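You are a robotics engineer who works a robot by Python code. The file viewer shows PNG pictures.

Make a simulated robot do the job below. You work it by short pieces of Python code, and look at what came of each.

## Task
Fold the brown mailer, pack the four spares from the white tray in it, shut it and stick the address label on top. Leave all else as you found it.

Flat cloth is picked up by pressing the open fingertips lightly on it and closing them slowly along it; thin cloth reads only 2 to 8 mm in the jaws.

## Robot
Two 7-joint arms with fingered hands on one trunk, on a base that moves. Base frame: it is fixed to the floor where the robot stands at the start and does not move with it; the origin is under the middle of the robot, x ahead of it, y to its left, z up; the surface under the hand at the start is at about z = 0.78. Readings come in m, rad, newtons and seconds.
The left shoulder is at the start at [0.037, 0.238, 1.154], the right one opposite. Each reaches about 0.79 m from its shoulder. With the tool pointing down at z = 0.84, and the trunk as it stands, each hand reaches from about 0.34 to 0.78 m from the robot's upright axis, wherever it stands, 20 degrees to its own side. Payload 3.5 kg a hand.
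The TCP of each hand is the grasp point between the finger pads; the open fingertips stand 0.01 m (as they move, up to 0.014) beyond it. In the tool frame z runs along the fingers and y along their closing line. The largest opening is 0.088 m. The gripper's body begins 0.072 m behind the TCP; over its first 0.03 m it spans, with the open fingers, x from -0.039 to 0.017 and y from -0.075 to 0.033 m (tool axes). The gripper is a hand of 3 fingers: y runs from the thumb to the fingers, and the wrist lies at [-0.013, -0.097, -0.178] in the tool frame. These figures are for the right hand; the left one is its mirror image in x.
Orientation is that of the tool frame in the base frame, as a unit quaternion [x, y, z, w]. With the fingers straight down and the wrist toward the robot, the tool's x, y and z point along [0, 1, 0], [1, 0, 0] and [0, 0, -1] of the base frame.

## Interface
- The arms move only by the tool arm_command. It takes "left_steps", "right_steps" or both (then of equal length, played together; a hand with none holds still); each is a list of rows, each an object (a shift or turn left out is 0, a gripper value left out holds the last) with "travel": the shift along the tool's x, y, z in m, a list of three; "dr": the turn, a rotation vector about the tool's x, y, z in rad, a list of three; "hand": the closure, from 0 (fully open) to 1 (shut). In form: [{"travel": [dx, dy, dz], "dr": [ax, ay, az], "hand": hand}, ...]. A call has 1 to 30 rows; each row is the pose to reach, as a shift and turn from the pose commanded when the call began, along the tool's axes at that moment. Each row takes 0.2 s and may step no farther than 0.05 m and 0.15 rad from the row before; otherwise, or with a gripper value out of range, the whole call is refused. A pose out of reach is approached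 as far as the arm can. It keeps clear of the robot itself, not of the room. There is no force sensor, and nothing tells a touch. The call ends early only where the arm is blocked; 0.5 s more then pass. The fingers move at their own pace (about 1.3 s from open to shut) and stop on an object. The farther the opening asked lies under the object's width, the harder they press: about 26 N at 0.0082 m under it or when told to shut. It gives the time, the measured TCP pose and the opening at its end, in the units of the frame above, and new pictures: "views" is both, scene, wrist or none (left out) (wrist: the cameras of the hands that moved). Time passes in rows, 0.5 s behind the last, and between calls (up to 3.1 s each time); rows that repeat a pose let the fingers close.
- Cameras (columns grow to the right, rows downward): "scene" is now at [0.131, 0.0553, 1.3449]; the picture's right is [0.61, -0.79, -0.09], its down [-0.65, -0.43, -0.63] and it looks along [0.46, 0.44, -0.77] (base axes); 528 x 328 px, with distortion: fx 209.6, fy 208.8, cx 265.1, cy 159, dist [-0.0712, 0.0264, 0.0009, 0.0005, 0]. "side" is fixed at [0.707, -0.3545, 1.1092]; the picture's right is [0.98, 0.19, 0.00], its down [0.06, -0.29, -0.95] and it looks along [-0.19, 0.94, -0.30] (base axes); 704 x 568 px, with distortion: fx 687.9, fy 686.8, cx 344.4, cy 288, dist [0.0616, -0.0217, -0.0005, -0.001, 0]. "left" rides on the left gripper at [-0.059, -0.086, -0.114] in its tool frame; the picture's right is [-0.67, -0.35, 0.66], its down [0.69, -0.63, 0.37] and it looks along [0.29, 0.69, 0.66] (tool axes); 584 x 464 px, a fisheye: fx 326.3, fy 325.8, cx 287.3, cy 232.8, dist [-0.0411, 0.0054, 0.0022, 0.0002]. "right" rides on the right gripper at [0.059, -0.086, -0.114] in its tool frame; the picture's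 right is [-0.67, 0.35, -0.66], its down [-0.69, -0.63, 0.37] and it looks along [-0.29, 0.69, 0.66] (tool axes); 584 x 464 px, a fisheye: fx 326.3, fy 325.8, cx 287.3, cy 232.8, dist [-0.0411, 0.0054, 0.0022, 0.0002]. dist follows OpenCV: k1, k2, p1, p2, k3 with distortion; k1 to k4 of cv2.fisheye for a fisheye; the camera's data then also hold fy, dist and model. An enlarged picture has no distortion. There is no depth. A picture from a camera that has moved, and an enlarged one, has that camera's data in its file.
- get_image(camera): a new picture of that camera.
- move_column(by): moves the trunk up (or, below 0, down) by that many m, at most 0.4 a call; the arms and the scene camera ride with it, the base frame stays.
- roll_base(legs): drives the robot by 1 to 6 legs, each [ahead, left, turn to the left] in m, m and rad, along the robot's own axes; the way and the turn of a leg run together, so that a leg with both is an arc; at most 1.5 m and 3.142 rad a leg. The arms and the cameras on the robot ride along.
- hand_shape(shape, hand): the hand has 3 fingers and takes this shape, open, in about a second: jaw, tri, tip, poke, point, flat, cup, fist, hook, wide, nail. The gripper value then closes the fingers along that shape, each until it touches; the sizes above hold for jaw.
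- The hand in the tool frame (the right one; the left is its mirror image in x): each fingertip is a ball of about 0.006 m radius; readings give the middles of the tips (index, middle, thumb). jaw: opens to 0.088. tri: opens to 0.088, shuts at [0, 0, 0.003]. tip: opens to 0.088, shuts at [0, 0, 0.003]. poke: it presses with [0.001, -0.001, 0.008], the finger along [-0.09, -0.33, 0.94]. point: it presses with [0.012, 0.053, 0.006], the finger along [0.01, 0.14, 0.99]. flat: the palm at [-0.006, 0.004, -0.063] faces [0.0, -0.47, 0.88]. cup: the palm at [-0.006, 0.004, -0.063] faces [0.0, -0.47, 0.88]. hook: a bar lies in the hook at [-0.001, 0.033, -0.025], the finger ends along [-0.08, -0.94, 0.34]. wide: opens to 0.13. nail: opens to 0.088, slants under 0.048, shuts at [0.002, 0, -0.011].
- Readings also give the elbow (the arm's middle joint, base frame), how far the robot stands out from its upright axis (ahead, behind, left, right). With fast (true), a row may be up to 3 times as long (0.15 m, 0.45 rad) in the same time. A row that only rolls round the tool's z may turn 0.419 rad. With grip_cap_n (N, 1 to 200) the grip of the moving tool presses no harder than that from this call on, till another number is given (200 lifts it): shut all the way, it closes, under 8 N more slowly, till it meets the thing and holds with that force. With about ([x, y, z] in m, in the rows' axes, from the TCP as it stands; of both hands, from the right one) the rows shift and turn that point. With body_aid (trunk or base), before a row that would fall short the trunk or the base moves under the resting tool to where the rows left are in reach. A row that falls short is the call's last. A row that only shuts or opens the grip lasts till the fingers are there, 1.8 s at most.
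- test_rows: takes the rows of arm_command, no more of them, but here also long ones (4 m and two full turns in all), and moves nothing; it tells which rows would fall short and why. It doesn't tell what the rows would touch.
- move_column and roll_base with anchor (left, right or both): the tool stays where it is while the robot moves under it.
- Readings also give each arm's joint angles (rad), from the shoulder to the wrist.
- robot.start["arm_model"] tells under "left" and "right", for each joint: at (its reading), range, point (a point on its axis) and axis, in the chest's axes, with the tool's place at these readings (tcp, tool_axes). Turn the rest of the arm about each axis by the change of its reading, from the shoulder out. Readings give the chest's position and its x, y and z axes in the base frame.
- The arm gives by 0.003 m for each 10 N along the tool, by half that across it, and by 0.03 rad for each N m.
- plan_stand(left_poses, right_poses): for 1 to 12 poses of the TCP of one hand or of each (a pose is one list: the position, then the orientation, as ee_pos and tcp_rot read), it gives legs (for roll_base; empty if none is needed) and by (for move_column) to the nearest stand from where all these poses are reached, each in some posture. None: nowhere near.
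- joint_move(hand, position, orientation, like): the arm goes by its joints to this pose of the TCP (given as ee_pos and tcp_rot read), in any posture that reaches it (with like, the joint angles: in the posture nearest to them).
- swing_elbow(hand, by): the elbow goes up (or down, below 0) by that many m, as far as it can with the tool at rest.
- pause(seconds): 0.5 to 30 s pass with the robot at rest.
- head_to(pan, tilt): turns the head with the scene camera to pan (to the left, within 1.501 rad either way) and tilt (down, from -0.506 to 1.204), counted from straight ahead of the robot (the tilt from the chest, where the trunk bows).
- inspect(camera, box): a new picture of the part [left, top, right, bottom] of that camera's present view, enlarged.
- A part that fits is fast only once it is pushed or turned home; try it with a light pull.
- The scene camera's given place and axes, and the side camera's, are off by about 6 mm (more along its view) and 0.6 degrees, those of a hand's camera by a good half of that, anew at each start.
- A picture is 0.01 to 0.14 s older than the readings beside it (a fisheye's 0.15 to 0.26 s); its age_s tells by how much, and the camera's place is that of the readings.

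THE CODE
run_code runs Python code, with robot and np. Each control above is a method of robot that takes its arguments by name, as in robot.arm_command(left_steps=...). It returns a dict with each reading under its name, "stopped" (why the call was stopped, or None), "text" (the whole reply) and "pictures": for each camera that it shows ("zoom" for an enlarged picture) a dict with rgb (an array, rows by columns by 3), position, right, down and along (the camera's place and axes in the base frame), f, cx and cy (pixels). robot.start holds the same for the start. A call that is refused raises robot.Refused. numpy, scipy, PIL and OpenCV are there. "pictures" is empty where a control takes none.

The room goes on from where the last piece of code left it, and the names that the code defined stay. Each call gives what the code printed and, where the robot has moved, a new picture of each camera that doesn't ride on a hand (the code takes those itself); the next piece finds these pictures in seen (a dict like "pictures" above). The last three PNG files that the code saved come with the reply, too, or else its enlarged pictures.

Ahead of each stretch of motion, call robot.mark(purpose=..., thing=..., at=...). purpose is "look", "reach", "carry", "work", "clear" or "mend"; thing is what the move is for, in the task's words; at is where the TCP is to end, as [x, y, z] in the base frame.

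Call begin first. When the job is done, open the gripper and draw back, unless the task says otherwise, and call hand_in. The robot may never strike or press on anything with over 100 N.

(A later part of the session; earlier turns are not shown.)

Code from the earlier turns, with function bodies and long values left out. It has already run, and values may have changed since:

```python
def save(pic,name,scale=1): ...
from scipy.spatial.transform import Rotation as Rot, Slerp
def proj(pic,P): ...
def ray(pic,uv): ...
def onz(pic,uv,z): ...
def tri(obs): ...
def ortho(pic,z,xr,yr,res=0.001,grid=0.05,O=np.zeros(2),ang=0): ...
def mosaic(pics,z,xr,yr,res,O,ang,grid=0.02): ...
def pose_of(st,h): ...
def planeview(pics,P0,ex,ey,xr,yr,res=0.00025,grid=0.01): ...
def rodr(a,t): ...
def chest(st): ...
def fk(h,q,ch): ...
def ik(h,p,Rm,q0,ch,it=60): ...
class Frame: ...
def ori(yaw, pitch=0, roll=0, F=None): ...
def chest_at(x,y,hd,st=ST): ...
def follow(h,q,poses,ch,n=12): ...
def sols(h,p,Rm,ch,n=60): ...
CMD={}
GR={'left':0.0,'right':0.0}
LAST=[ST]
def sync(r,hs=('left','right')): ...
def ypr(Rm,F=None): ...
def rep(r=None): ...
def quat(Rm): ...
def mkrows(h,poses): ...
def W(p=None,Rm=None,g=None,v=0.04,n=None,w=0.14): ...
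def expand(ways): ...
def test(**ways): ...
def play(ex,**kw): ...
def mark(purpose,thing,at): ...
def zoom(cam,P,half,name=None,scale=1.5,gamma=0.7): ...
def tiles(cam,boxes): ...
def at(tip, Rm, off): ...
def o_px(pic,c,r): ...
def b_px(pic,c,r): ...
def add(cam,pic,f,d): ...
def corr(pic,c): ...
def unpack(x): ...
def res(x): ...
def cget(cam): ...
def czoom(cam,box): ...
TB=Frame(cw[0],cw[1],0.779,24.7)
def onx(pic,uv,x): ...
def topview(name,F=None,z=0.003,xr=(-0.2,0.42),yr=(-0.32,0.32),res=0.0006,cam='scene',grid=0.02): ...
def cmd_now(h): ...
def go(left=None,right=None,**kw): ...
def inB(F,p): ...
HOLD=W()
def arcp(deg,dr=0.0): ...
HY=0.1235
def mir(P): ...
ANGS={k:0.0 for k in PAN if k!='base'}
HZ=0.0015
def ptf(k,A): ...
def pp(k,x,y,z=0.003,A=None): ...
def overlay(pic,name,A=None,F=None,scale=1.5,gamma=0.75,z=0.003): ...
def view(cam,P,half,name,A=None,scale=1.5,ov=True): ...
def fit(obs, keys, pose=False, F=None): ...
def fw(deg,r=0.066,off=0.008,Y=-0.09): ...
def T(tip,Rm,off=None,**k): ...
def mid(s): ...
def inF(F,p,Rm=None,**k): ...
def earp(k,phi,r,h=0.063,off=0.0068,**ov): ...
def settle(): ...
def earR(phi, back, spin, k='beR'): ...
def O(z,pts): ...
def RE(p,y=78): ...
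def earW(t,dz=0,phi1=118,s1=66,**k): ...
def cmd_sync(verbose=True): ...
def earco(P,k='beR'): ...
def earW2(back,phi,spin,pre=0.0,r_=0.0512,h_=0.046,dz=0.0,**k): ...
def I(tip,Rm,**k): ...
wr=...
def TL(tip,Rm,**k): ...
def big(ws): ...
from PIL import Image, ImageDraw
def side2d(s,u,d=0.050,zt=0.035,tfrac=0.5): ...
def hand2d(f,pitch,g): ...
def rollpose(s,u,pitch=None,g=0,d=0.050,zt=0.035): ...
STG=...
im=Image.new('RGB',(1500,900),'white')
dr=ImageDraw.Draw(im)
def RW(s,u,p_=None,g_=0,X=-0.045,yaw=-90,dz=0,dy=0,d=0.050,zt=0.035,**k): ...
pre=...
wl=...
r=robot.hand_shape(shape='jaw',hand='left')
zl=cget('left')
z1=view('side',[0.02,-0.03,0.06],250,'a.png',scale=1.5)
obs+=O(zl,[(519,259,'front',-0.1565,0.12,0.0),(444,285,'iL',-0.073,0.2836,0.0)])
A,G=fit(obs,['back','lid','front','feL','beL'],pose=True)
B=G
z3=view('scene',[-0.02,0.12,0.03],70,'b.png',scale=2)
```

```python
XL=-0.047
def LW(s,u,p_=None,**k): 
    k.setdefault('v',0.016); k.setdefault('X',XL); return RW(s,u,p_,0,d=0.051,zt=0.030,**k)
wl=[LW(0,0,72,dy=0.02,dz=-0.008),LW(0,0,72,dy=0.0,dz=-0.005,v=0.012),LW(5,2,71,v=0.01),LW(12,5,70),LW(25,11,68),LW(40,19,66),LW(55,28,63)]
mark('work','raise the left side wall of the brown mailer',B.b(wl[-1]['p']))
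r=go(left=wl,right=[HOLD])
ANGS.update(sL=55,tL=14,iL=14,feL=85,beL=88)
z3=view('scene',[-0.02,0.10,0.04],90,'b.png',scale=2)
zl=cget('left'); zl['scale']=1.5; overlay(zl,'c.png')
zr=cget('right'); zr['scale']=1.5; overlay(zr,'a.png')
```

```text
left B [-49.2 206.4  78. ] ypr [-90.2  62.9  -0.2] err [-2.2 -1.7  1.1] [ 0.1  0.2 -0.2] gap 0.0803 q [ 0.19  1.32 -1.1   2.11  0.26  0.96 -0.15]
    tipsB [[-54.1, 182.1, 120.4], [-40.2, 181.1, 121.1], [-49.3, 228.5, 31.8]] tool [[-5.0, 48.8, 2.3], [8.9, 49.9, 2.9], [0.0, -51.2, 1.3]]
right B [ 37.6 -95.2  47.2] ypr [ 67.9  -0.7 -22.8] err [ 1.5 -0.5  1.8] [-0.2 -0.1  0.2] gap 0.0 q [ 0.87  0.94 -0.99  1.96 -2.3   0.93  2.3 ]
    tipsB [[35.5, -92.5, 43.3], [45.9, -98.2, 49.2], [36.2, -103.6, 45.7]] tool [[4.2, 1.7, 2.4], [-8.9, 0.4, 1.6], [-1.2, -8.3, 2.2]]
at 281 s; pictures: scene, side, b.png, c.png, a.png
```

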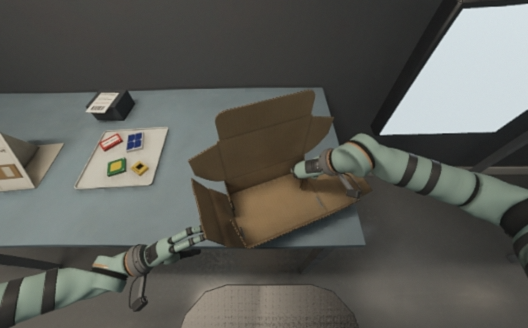

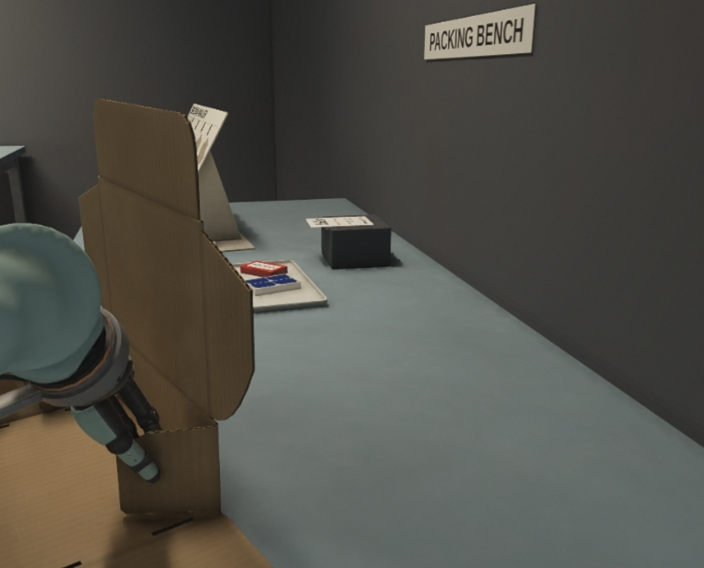

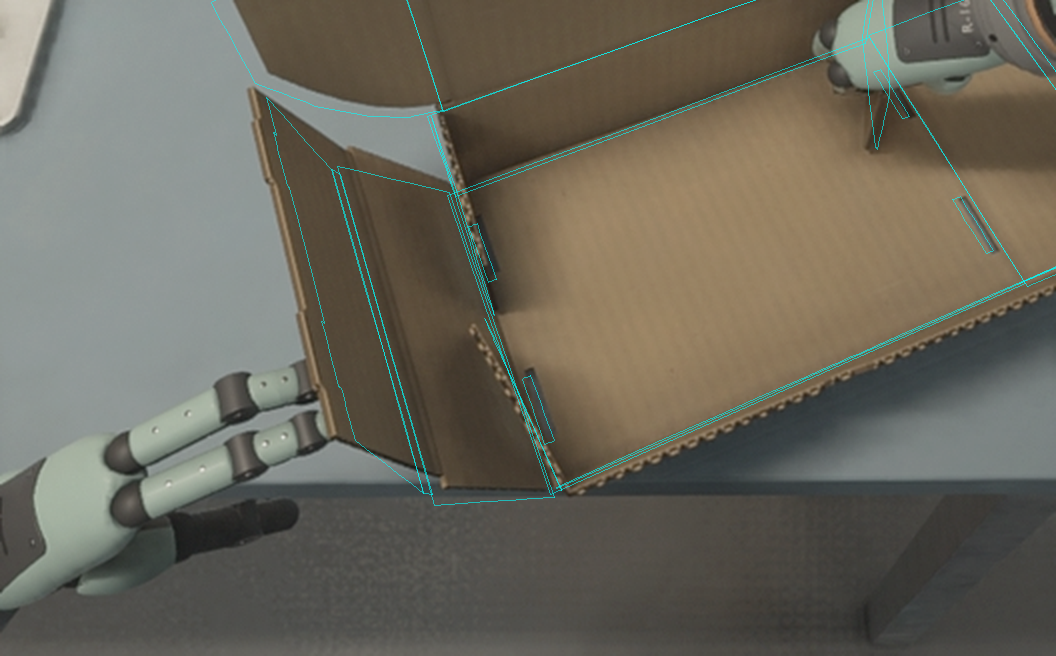

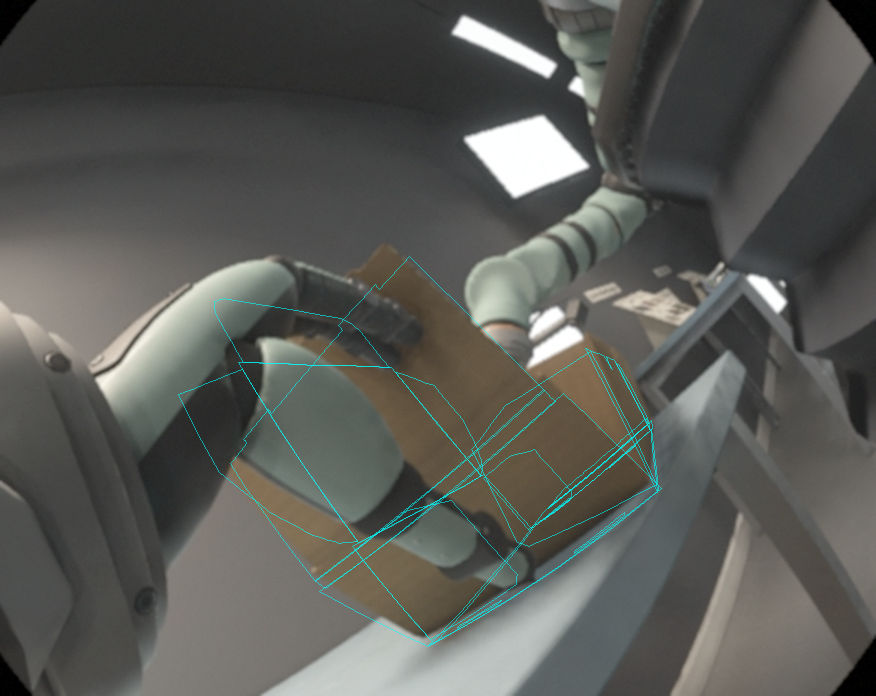

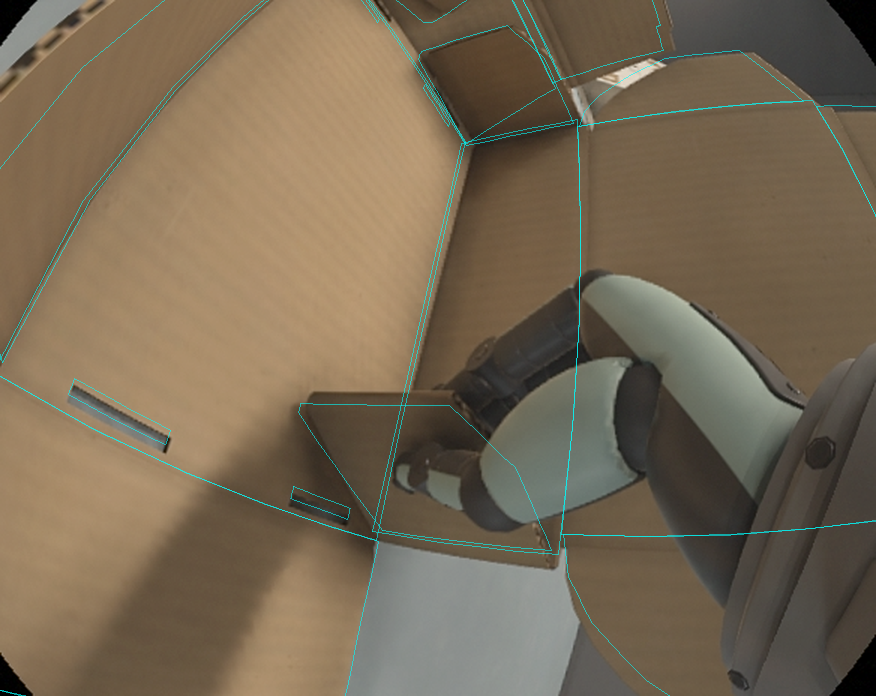

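```python
from scipy.optimize import least_squares
import copy
def tilted(F,dx,dy,dyaw,tilt,piv=-HY):
    G=Frame(*F.w([dx,dy,0]),F.deg+dyaw); Rx=Rot.from_rotvec([np.radians(tilt),0,0]).as_matrix()
    H=copy.copy(G); H.R=G.R@Rx; H.o=G.w([0,piv,0])-H.R@np.array([0,piv,0]); return G,H
def fit6(obs,keys,tilt=True,piv=-HY,tie=None):
    def un(v):
        A=dict(ANGS); A.update(dict(zip(keys,v[4:])))
        if tie: 
            for a,b in tie.items(): A[a]=A[b]
        return A,tilted(B,v[0]/1000,v[1]/1000,v[2],v[3] if tilt else 0,piv)
    def f(v):
        A,(G,H)=un(v); out=[]
        for pic,uv,k,x,y,z in obs:
            out+=list(np.ravel(proj(pic,H.w(pp(k,x,y,z,A))))*pic.get('scale',1)-np.array(uv))
        return np.array(out+[1e-3*v[3]])
    s=least_squares(f,[0,0,0,0]+[ANGS[k] for k in keys],loss='soft_l1',f_scale=3)
    A,(G,H)=un(s.x); print('pose',np.round(s.x[:4],1),{k:round(float(A[k]),1) for k in keys},'res',np.round(s.fun[:-1]).astype(int).tolist())
    return A,G,H
obs=O(z3,[(249,89,'iL',0.073,0.2836,0.0),(349,148,'sL',0.0805,0.2,0.0015),(444,485,'sL',-0.0805,0.2,0.0015),(331,434,'iL',-0.073,0.2836,0.0015),(967,197,'base',-0.026,-0.1144),(532,370,'base',-0.026,0.1144),(472,327,'feL',-0.139,0.1942,0.0015),(578,493,'front',-0.1565,0.12,0.0015),(267,74,'dL',0.2244,0.1804),(439,103,'back',0.157,0.12,0.0015)])
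obs+=O(zr,[(73,386,'base',-0.058,-0.1144),(171,438,'base',-0.026,-0.1144),(292,497,'base',0.026,-0.1144),(751,51,'dL',0.2803,0.1804),(656,59,'dL',0.2244,0.1804),(675,48,'iL',0.073,0.2836)])
obs+=O(zl,[(386,244,'iL',-0.073,0.2836,0.0),(585,334,'front',-0.1565,0.12,0.0),(420,637,'sL',0.0805,0.1235,0.0),(313,571,'sL',0.0805,0.2,0.0)])
A,G,H=fit6(obs,['back','lid','front','feL','sL','tL'],tie={'iL':'tL'})
overlay(z3,'b.png',A=A,F=H,scale=2); overlay(zl,'c.png',A=A,F=H); overlay(zr,'a.png',A=A,F=H)
```

```text
pose [ 0.9 -2.5 -0.3  1.6] {'back': 89.9, 'lid': 1.0, 'front': 72.0, 'feL': 77.9, 'sL': 58.9, 'tL': 6.7} res [-4, -1, -1, -2, 3, 1, 1, 0, -10, 0, 1, -4, -1, -1, -8, 0, 1, -2, -3, 1, -2, 1, -3, 1, 1, -2, 2, -2, 22, -1, -1, 1, 1, 0, 5, -2, 1, 3, 2, 4]
at 281 s; pictures: b.png, c.png, a.png
```

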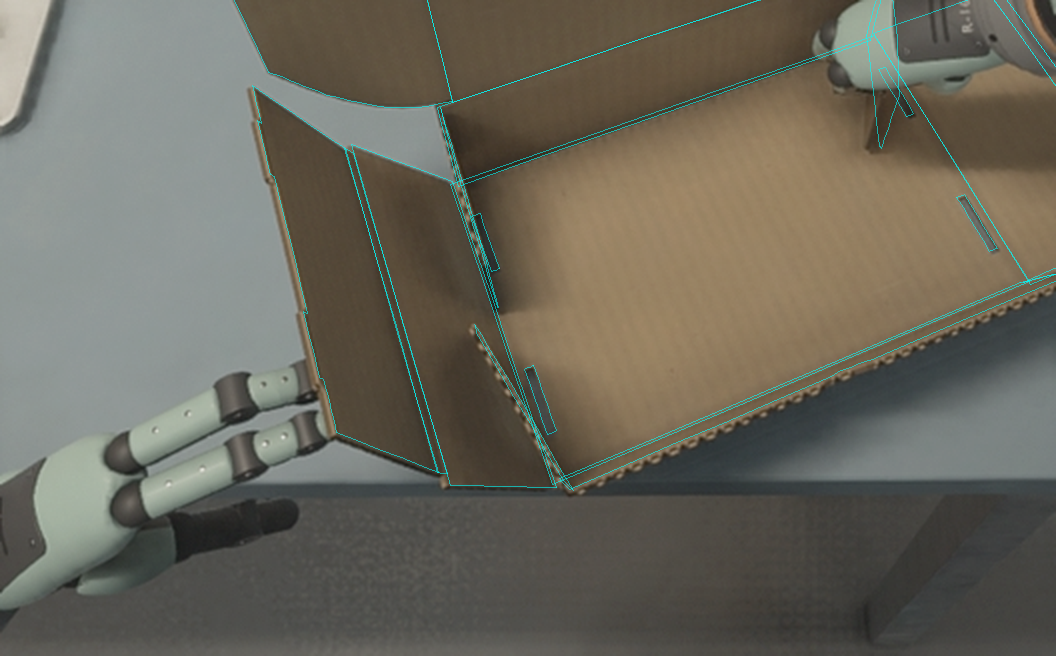

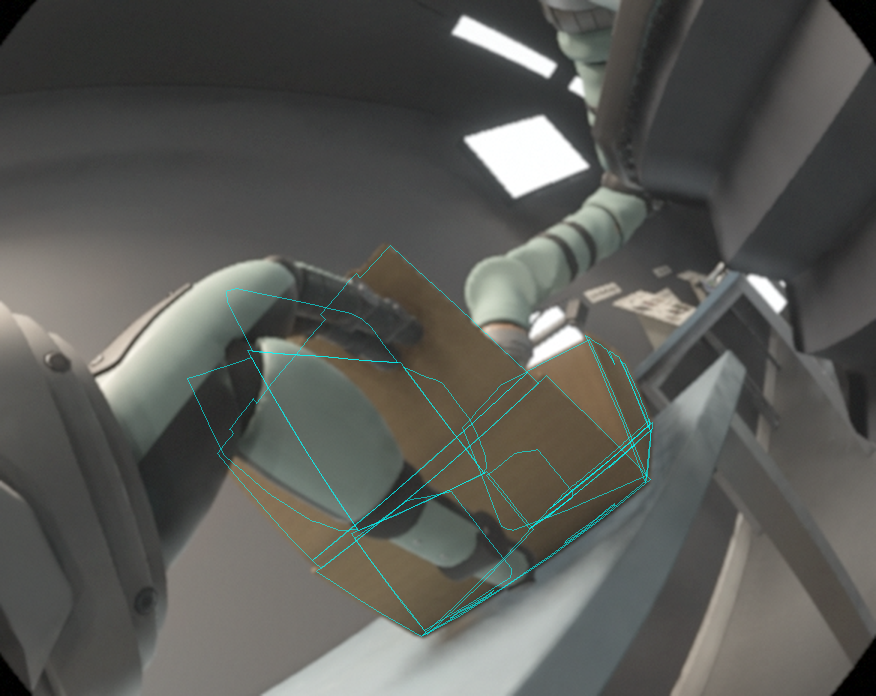

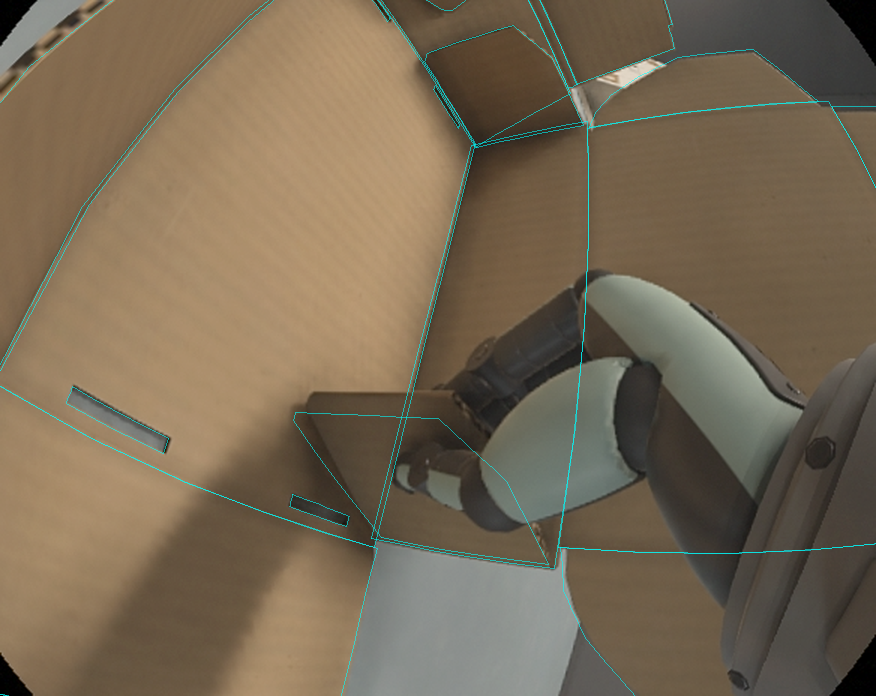

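```python
B=G; ANGS.update({k:float(A[k]) for k in ('back','lid','front','feL','sL','tL','iL')})
def LW(s,u,p_=None,**k): 
    k.setdefault('v',0.014); k.setdefault('X',XL); return RW(s,u,p_,0,d=0.055,zt=0.028,**k)
XL=-0.048
print(np.round(B.b(LW(60,14,63)['p']),4), np.round(B.b(CMD['left'][0]),4))
pr=B.b(CMD['right'][0]); Rr=CMD['right'][1]
wl=[HOLD,LW(62,17,62,n=1),LW(72,23,60),LW(82,32,58),LW(88,45,55),LW(89.5,60,52),LW(89.5,72,49)]
mark('work','raise the left side wall of the brown mailer',B.b(wl[-1]['p']))
r=go(left=wl,right=[W(pr+[0.003,0,0.003],Rr,n=1)])
ANGS.update(sL=89,tL=36,iL=36,feL=92,beL=90,back=87.5,front=76)
z3=view('scene',[-0.01,0.08,0.05],85,'b.png',scale=2)
zl=cget('left'); zl['scale']=1.5; overlay(zl,'c.png')
zr=cget('right'); zr['scale']=1.5; overlay(zr,'a.png')
```

```text
[-0.048   0.2114  0.0816] [-0.0492  0.2103  0.0769]
left B [-46.2 104.4  72.4] ypr [-90.   49.5   0. ] err [ 1.8 -0.5  0.6] [-0.5 -0.  -0. ] gap 0.0803 q [ 0.34  1.07 -1.03  2.22  0.62  0.19 -0.06]
    tipsB [[-51.2, 71.0, 108.0], [-35.9, 69.1, 109.0], [-46.2, 136.7, 32.6]] tool [[-5.0, 48.8, 2.3], [10.3, 50.8, 3.1], [0.0, -51.2, 1.3]]
right B [ 40.1 -93.3  48.4] ypr [ 68.2  -0.7 -22.7] err [ 1.3 -1.4 -0. ] [-0.1  0.   0.2] gap 0.0 q [ 0.88  0.93 -0.99  1.95 -2.29  0.94  2.29]
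    tipsB [[38.5, -88.7, 44.1], [48.4, -96.2, 50.3], [38.8, -101.8, 46.9]] tool [[4.6, 3.7, 2.7], [-8.9, 0.4, 1.6], [-1.2, -8.3, 2.2]]
at 286 s; pictures: scene, side, b.png, c.png, a.png
```

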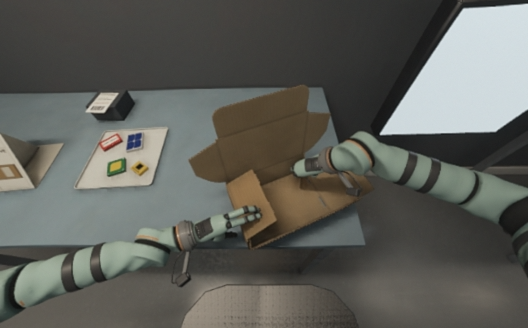

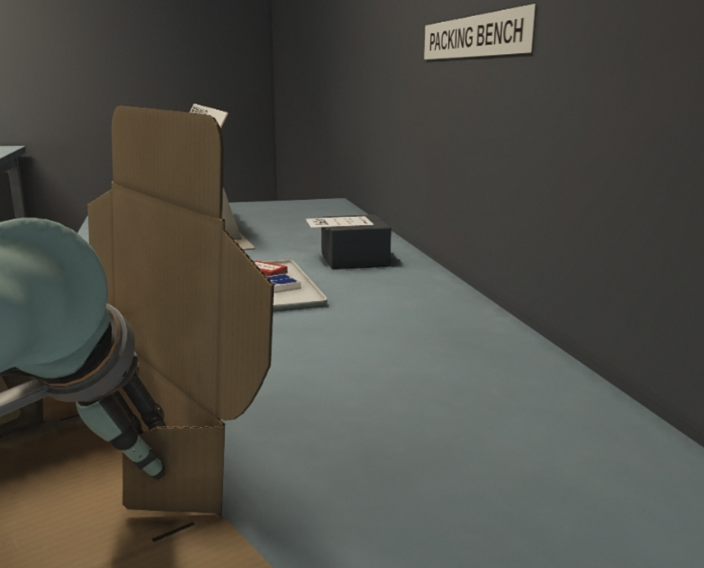

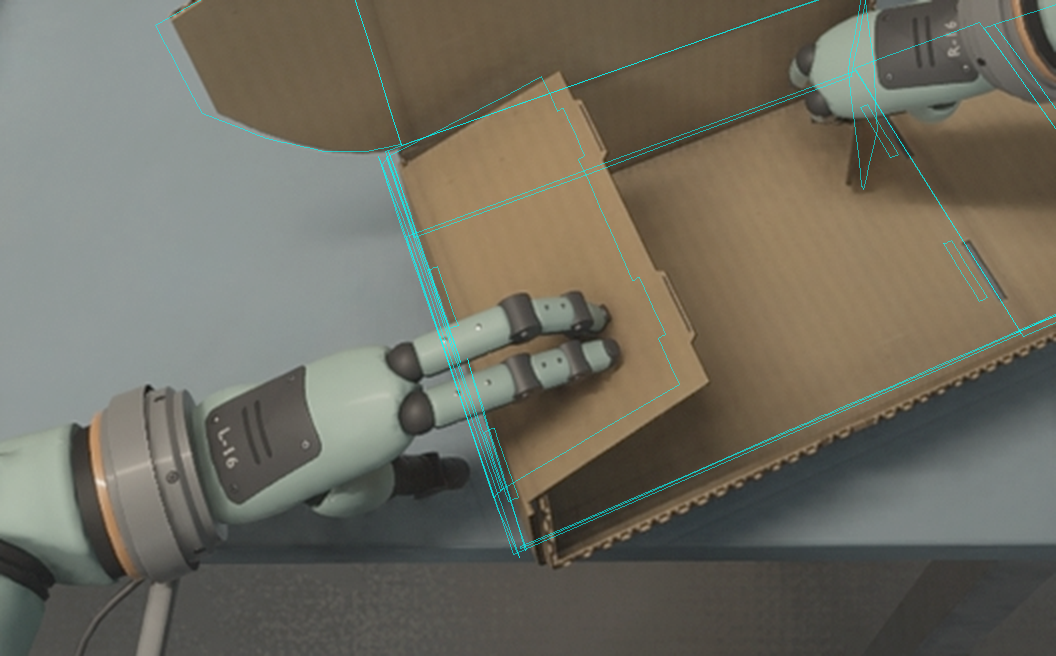

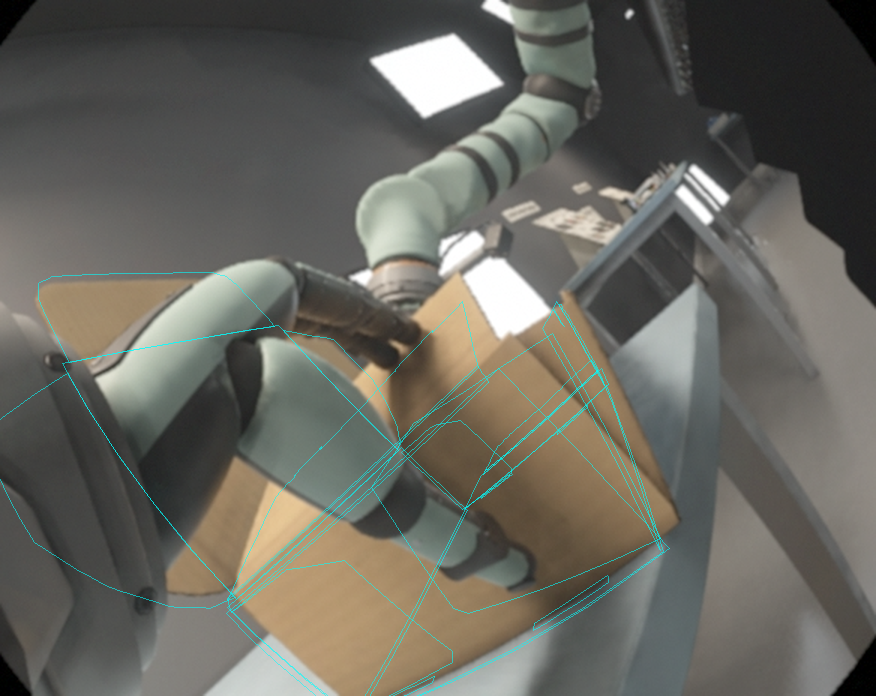

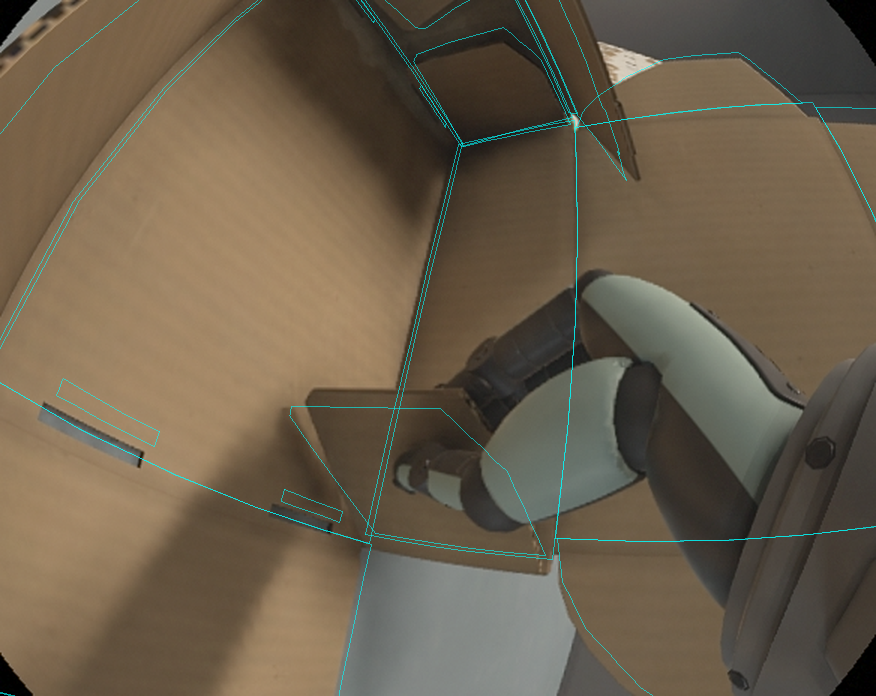

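```python
obs=O(z3,[(559,72,'iL',0.073,0.2836,0.0),(709,381,'iL',-0.073,0.2836,0.0),(538,563,'sL',-0.0805,0.2,0.0015),(970,241,'base',-0.026,-0.1144),(1005,298,'base',-0.058,-0.1144),(559,565,'front',-0.1565,0.12,0.0015),(217,113,'dL',0.2244,0.1804),(173,17,'dL',0.2803,0.1804)])
obs+=O(zr,[(44,403,'base',-0.058,-0.1144),(145,453,'base',-0.026,-0.1144),(272,505,'base',0.026,-0.1144),(741,58,'dL',0.2803,0.1804),(661,63,'dL',0.2244,0.1804),(636,181,'iL',0.073,0.2836)])
obs+=O(zl,[(460,268,'iL',-0.073,0.2836,0.0),(513,332,'sL',-0.0805,0.2,0.0),(681,520,'sL',-0.0805,0.1235,0.0),(565,289,'front',-0.1565,0.12,0.0)])
A,G,H=fit6(obs,['back','lid','front','sL','tL','iL'])
z4=view('scene',[-0.06,0.11,0.07],30,'a.png',scale=1.5,ov=False)
overlay(z3,'b.png',A=A,F=H,scale=2); overlay(zl,'c.png',A=A,F=H)
```

```text
pose [-5.6 -6.8  1.5  0.7] {'back': 85.6, 'lid': -0.1, 'front': 75.2, 'sL': 91.9, 'tL': 14.5, 'iL': 51.3} res [-1, -1, 2, 0, -2, -48, -10, 1, -7, 1, -2, -2, 1, -2, 0, -1, -2, 2, -3, 0, 3, 0, 4, -3, 8, -5, 3, -4, 1, 7, 5, 2, 2, -4, 5, 2]
at 289 s; pictures: a.png, b.png, c.png
```

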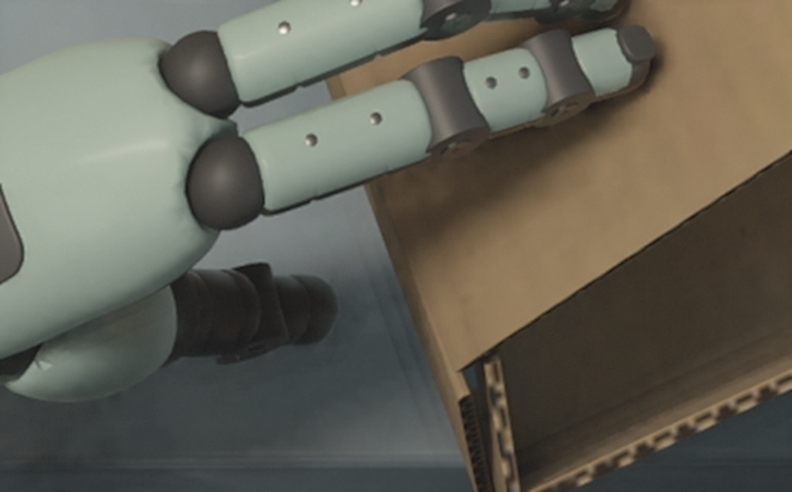

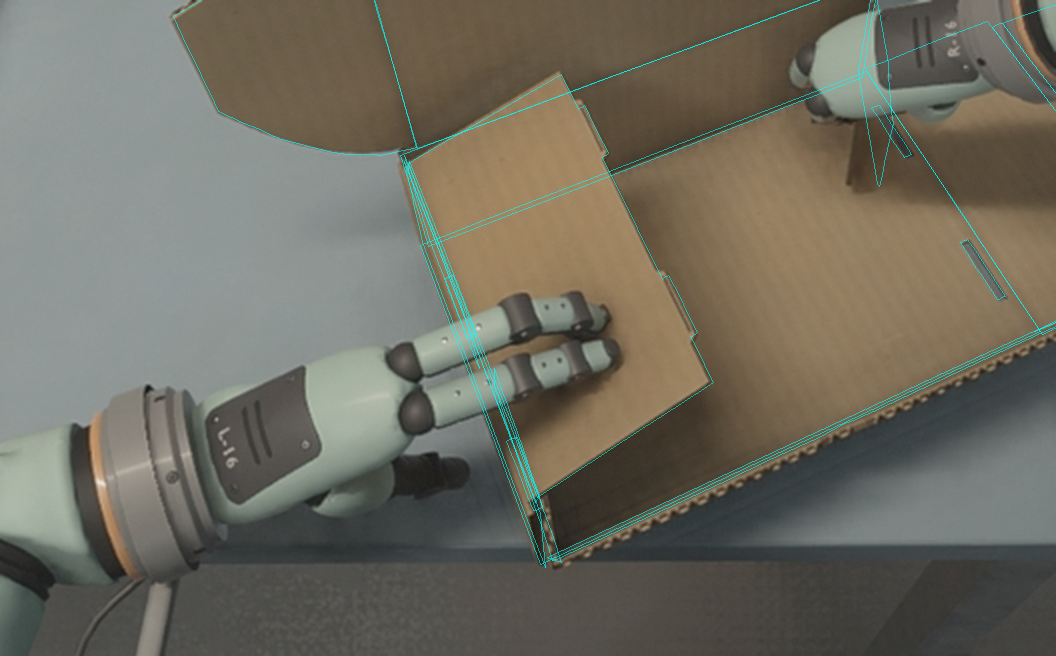

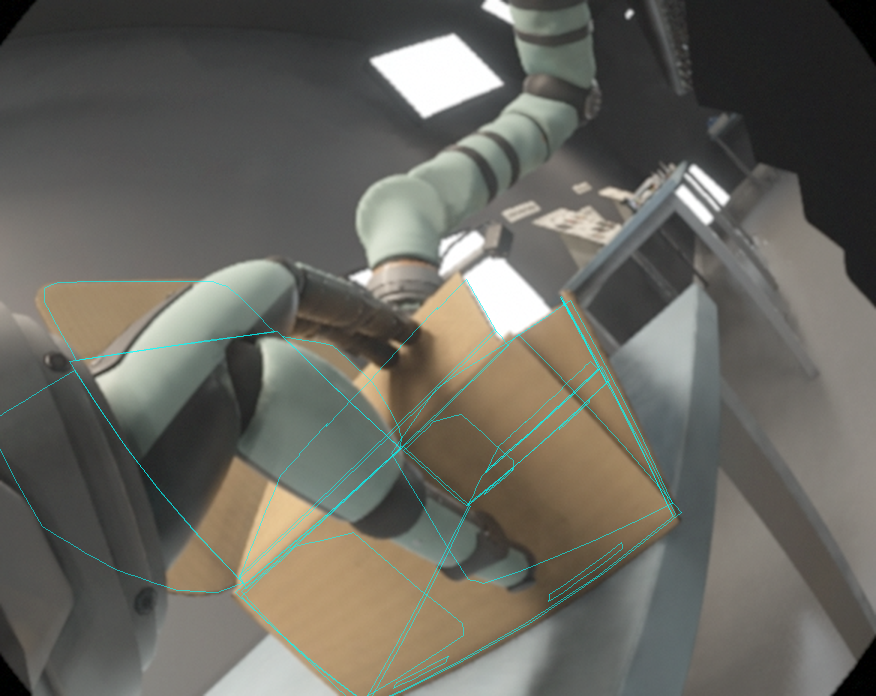

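```python
B=G; ANGS.update({k:float(A[k]) for k in ('back','lid','front','sL','tL','iL')})
XL=-0.040
print(np.round(B.b(LW(90,66,49)['p']),4), np.round(B.b(CMD['left'][0]),4))
pr=B.b(CMD['right'][0]); Rr=CMD['right'][1]
wl=[LW(90,76,48,v=0.008),LW(90,88,v=0.008,w=0.1),LW(90,100,v=0.008,w=0.1),LW(90,112,v=0.008,w=0.1),LW(90,124,v=0.008,w=0.1),LW(90,136,v=0.008,w=0.1)]
print([(np.round(B.b(w['p']),3).tolist(),round(ypr(w['R'])[1]),round(w['g'],2)) for w in wl])
wr=[W(pr+[-0.001,0,-0.003],Rr,n=4)]
test(left=wl,right=wr)
```

```text
[-0.04    0.1071  0.0766] [-0.0396  0.1128  0.0718]
[([-0.04, 0.103, 0.068], 48, 0.0), ([-0.04, 0.099, 0.063], 43, 0.1), ([-0.04, 0.098, 0.057], 37, 0.17), ([-0.04, 0.099, 0.051], 30, 0.26), ([-0.04, 0.1, 0.045], 23, 0.36), ([-0.04, 0.103, 0.04], 16, 0.46)]
TEST rows 13 every row is in reach
left fingertips at the last pose, as now bent (base frame): [[0.312, 0.105, 0.831], [0.322, 0.115, 0.83], [0.242, 0.173, 0.804]]
right fingertips at the last pose, as now bent (base frame): [[0.472, 0.078, 0.82], [0.484, 0.081, 0.825], [0.479, 0.07, 0.823]]
at 291 s; pictures: scene, side
```

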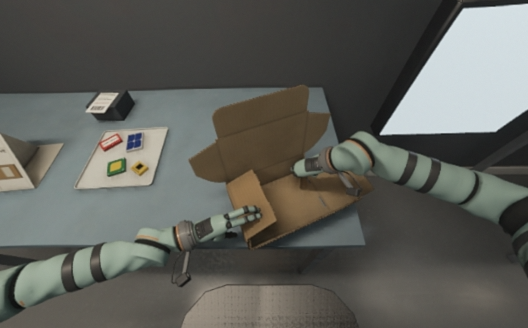

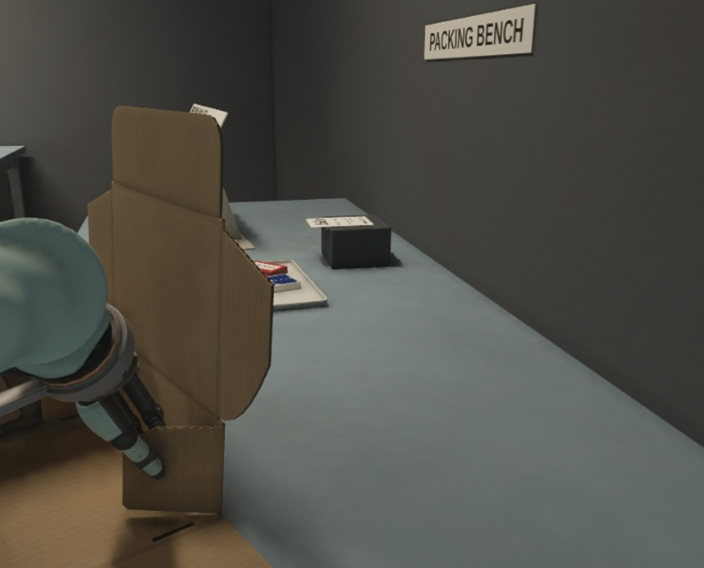

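```python
def LW(s,u,p_=None,**k): 
    k.setdefault('v',0.008); k.setdefault('w',0.1); k.setdefault('X',XL); return RW(s,u,p_,0,d=0.050,zt=0.030,**k)
wl=[LW(90,u) for u in (77,88,100,112,124,136)]
print([(np.round(B.b(w['p']),3).tolist(),round(ypr(w['R'])[1]),round(w['g'],2)) for w in wl])
mark('work','roll the left inner wall of the brown mailer in',B.b(wl[-1]['p']))
r=go(left=wl,right=wr)
ANGS.update(sL=90,tL=68,iL=68,back=88.5,front=84)
z3=view('scene',[-0.01,0.06,0.05],85,'b.png',scale=2)
zl=cget('left'); zl['scale']=1.5; overlay(zl,'c.png')
zr=cget('right'); zr['scale']=1.5; overlay(zr,'a.png')
```

```text
[([-0.04, 0.103, 0.068], 50, 0.1), ([-0.04, 0.102, 0.063], 44, 0.15), ([-0.04, 0.101, 0.058], 38, 0.23), ([-0.04, 0.101, 0.053], 32, 0.31), ([-0.04, 0.102, 0.048], 25, 0.4), ([-0.04, 0.105, 0.043], 19, 0.5)]
left B [-41.4 104.2  56.6] ypr [-90.1  22.    0.1] err [-1.4 -0.6 13.7] [-3.3 -0.1 -0.1] gap 0.0831 q [ 0.36  0.89 -0.84  2.37  0.86 -0.79  0.3 ]
    tipsB [[-45.9, 54.4, 75.5], [-32.9, 54.0, 76.3], [-40.7, 138.5, 38.9]] tool [[-4.3, 53.3, 1.2], [8.7, 53.9, 0.6], [0.6, -38.4, 3.6]]
right B [ 42.3 -86.4  47.7] ypr [ 66.7  -0.7 -23. ] err [ 1.2 -0.1  2.3] [-0.2 -0.4  0.1] gap 0.0 q [ 0.87  0.93 -0.99  1.94 -2.29  0.93  2.28]
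    tipsB [[40.9, -81.7, 43.4], [51.2, -90.7, 48.3], [40.8, -93.8, 46.4]] tool [[4.6, 3.7, 2.7], [-9.3, -0.4, 3.3], [-0.9, -7.4, 1.9]]
rebased right [ 0.2 -0.9  0.2] 0.11 resid 1.1
at 296 s; pictures: scene, side, b.png, c.png, a.png
```

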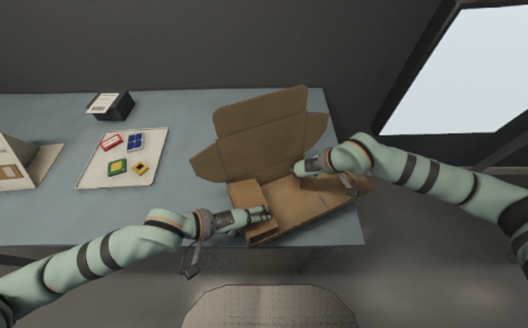

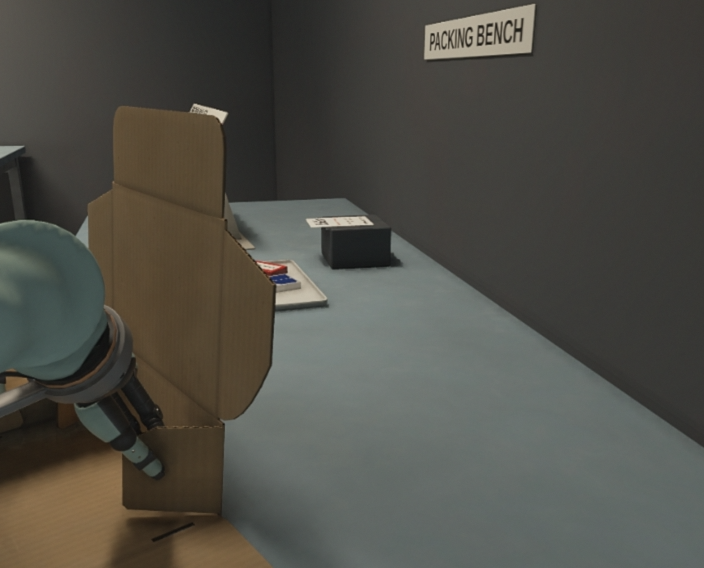

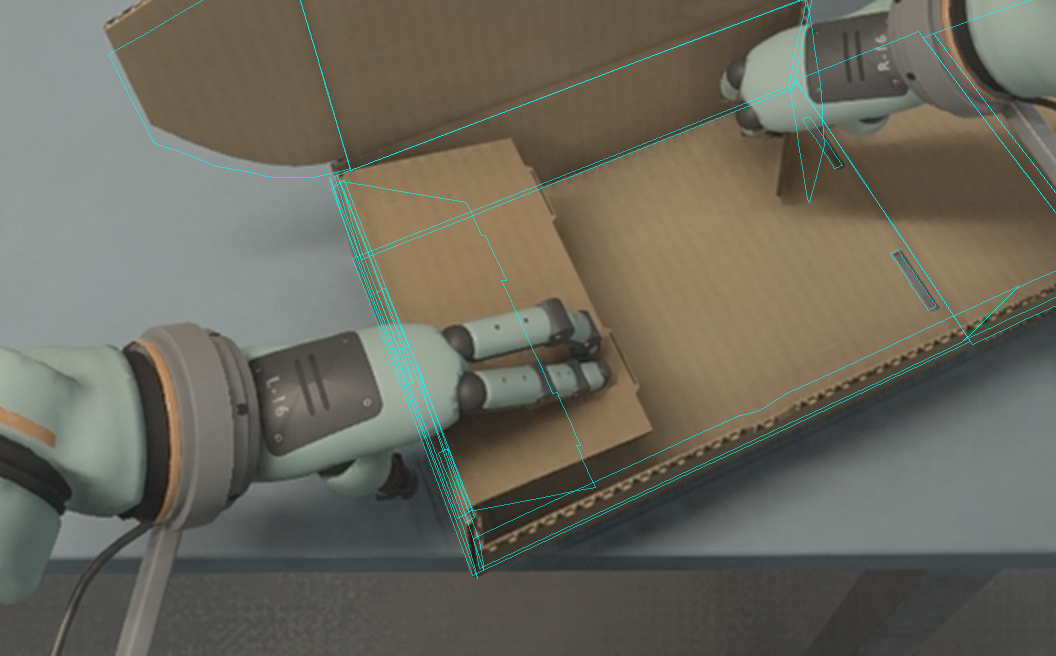

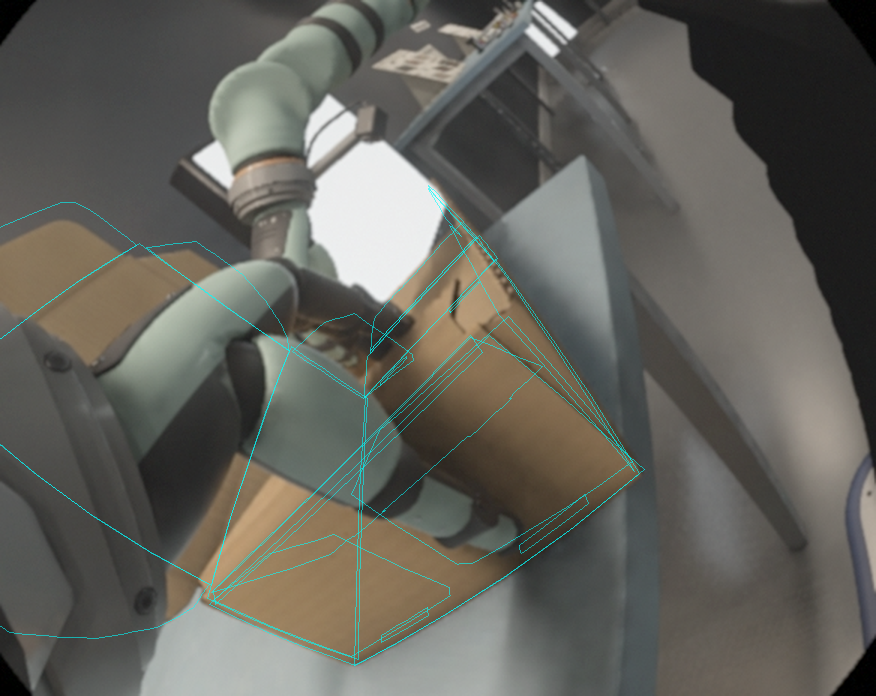

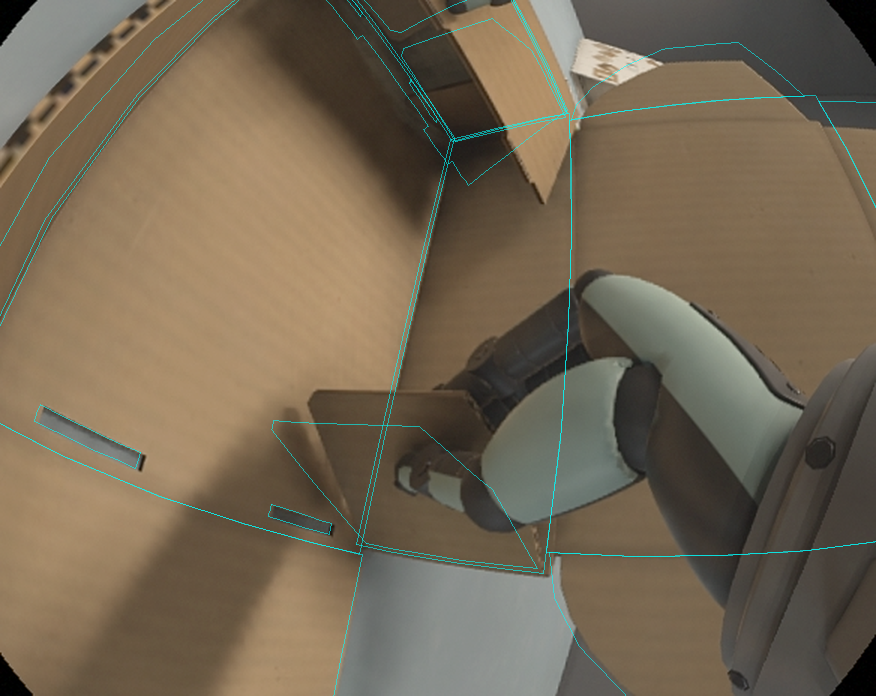

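```python
z4=view('scene',[-0.075,0.115,0.075],22,'a.png',scale=1.6,ov=False)
z5=view('left',[-0.07,0.115,0.075],50,'b.png',scale=1.6,ov=False)
z6=view('right',[0.04,0.10,0.06],75,'c.png',scale=1.6,ov=False)
rep()
```

```text
left B [-41.4 104.2  56.6] ypr [-90.1  22.    0.1] err [-1.4 -0.6 13.7] [-3.3 -0.1 -0.1] gap 0.0831 q [ 0.36  0.89 -0.84  2.37  0.86 -0.79  0.3 ]
    tipsB [[-45.9, 54.4, 75.5], [-32.9, 54.0, 76.3], [-40.7, 138.5, 38.9]] tool [[-4.3, 53.3, 1.2], [8.7, 53.9, 0.6], [0.6, -38.4, 3.6]]
right B [ 42.3 -86.4  47.7] ypr [ 66.7  -0.7 -23. ] err [0.9 0.8 2.1] [-0.2 -0.4  0. ] gap 0.0 q [ 0.87  0.93 -0.99  1.94 -2.29  0.93  2.28]
    tipsB [[40.9, -81.7, 43.4], [51.2, -90.7, 48.3], [40.8, -93.8, 46.4]] tool [[4.6, 3.7, 2.7], [-9.3, -0.4, 3.3], [-0.9, -7.4, 1.9]]
at 299 s; pictures: a.png, b.png, c.png
```

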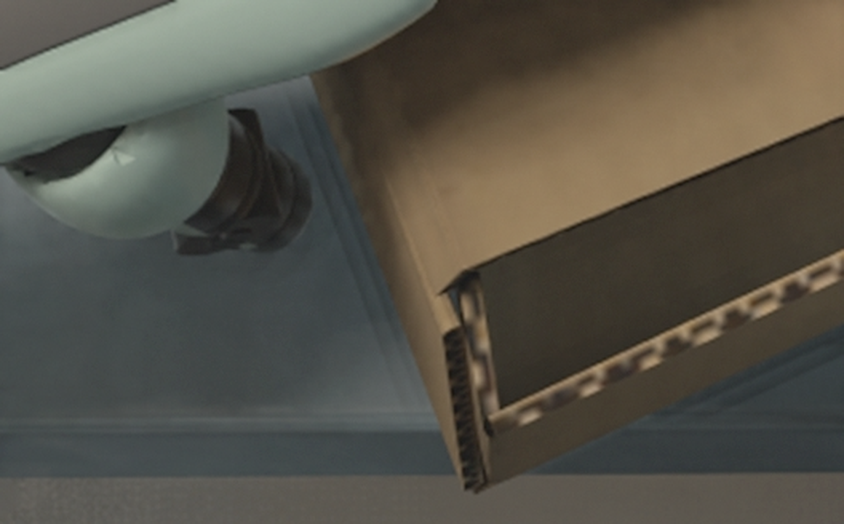

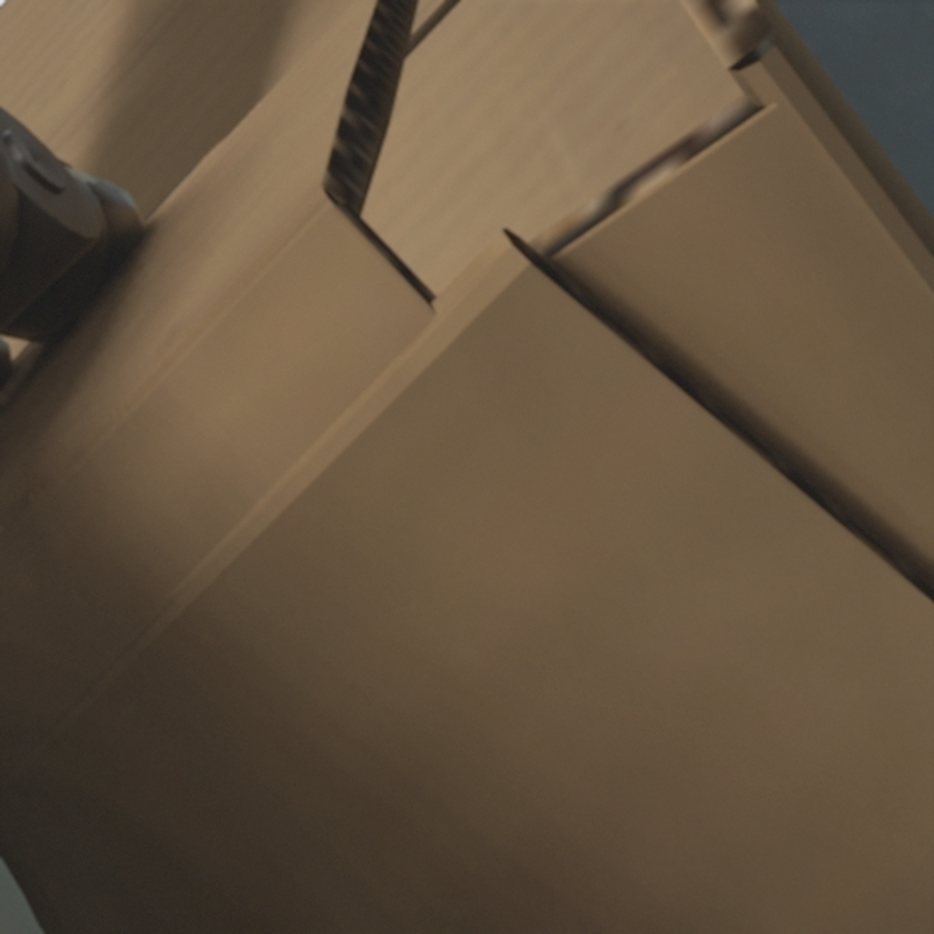

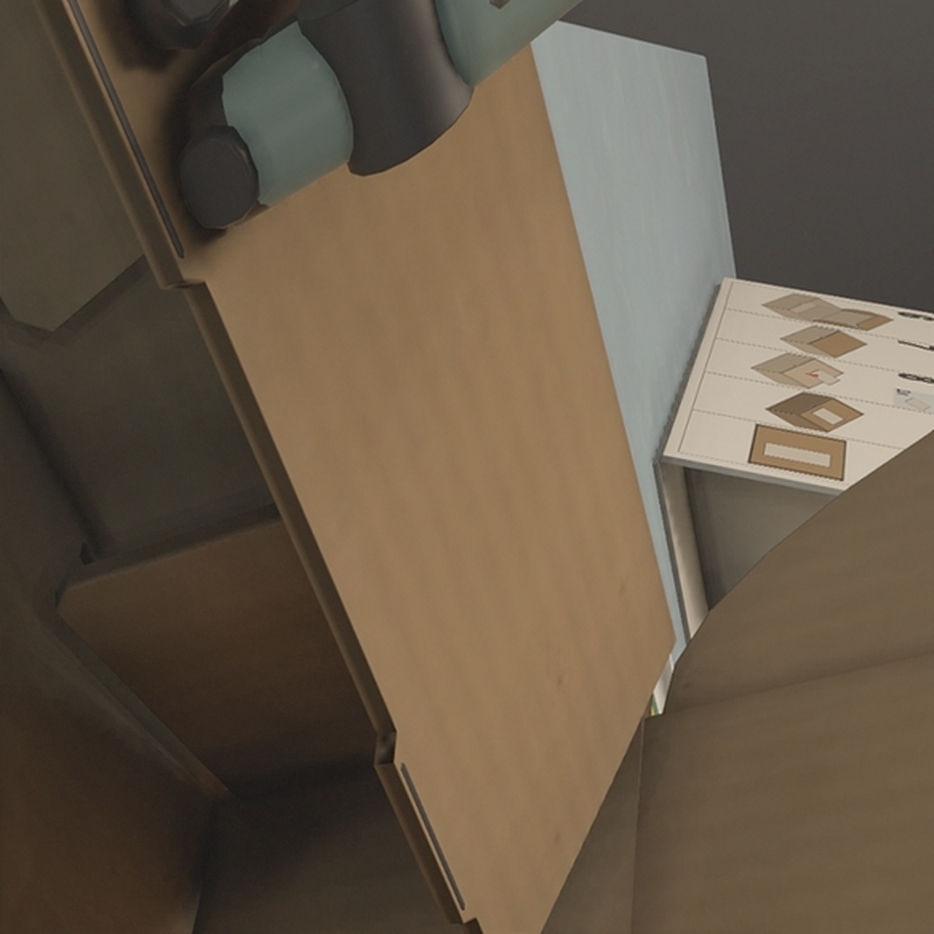

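```python
obs=O(z3,[(511,139,'iL',0.073,0.2836,0.0),(652,430,'iL',-0.073,0.2836,0.0),(901,251,'base',-0.026,-0.1144),(938,307,'base',-0.058,-0.1144),(485,549,'front',-0.1565,0.12,0.0015),(153,125,'dL',0.2244,0.1804),(105,29,'dL',0.2803,0.1804)])
obs+=O(zr,[(43,407,'base',-0.058,-0.1144),(145,455,'base',-0.026,-0.1144),(273,505,'base',0.026,-0.1144),(743,61,'dL',0.2803,0.1804),(663,64,'dL',0.2244,0.1804),(545,203,'iL',0.073,0.2836)])
obs+=O(zl,[(640,472,'sL',-0.0805,0.1235,0.0),(355,664,'sL',0.0805,0.1235,0.0),(201,598,'sL',0.0805,0.2,0.0)])
obs+=O(z5,[(530,262,'sL',-0.0805,0.2,0.0),(772,105,'feL',-0.154,0.12,0.0)])
A,G,H=fit6(obs,['back','front','sL','tL','iL'])
for nm,z,k in (('a.png',z6,1.6),('b.png',z5,1.6),('c.png',z4,1.6)): overlay(z,nm,A=A,F=H,scale=k)
for ph in (85,90,100,110,120,130):
    A2=dict(A,beL=ph); print(ph,np.round(np.ravel(proj(z6,H.w(pp('beL',0.084,0.193,0.003,A2))))*1.6))
for ph in (85,90,100):
    A2=dict(A,feL=ph); print(ph,np.round(np.ravel(proj(z6,H.w(pp('feL',-0.084,0.193,0.003,A2))))*1.6))
```

```text
pose [ 0.5 -0.6  0.2  0.6] {'back': 85.7, 'front': 80.0, 'sL': 93.1, 'tL': 19.9, 'iL': 81.1} res [-2, -3, 0, -4, -10, 0, -9, 1, -1, 3, -1, -3, 2, -1, -2, 2, -4, 2, 0, 2, 1, -6, 5, -5, -6, -1, 3, -2, -5, 4, 4, 0, 0, 0, 0, 0]
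85 [ 88. 370.]
90 [ 79. 393.]
100 [ 66. 453.]
110 [ 60. 528.]
120 [ 62. 614.]
130 [ 71. 705.]
85 [ 78. 246.]
90 [ 70. 272.]
100 [ 44. 314.]
at 299 s; pictures: a.png, b.png, c.png
```

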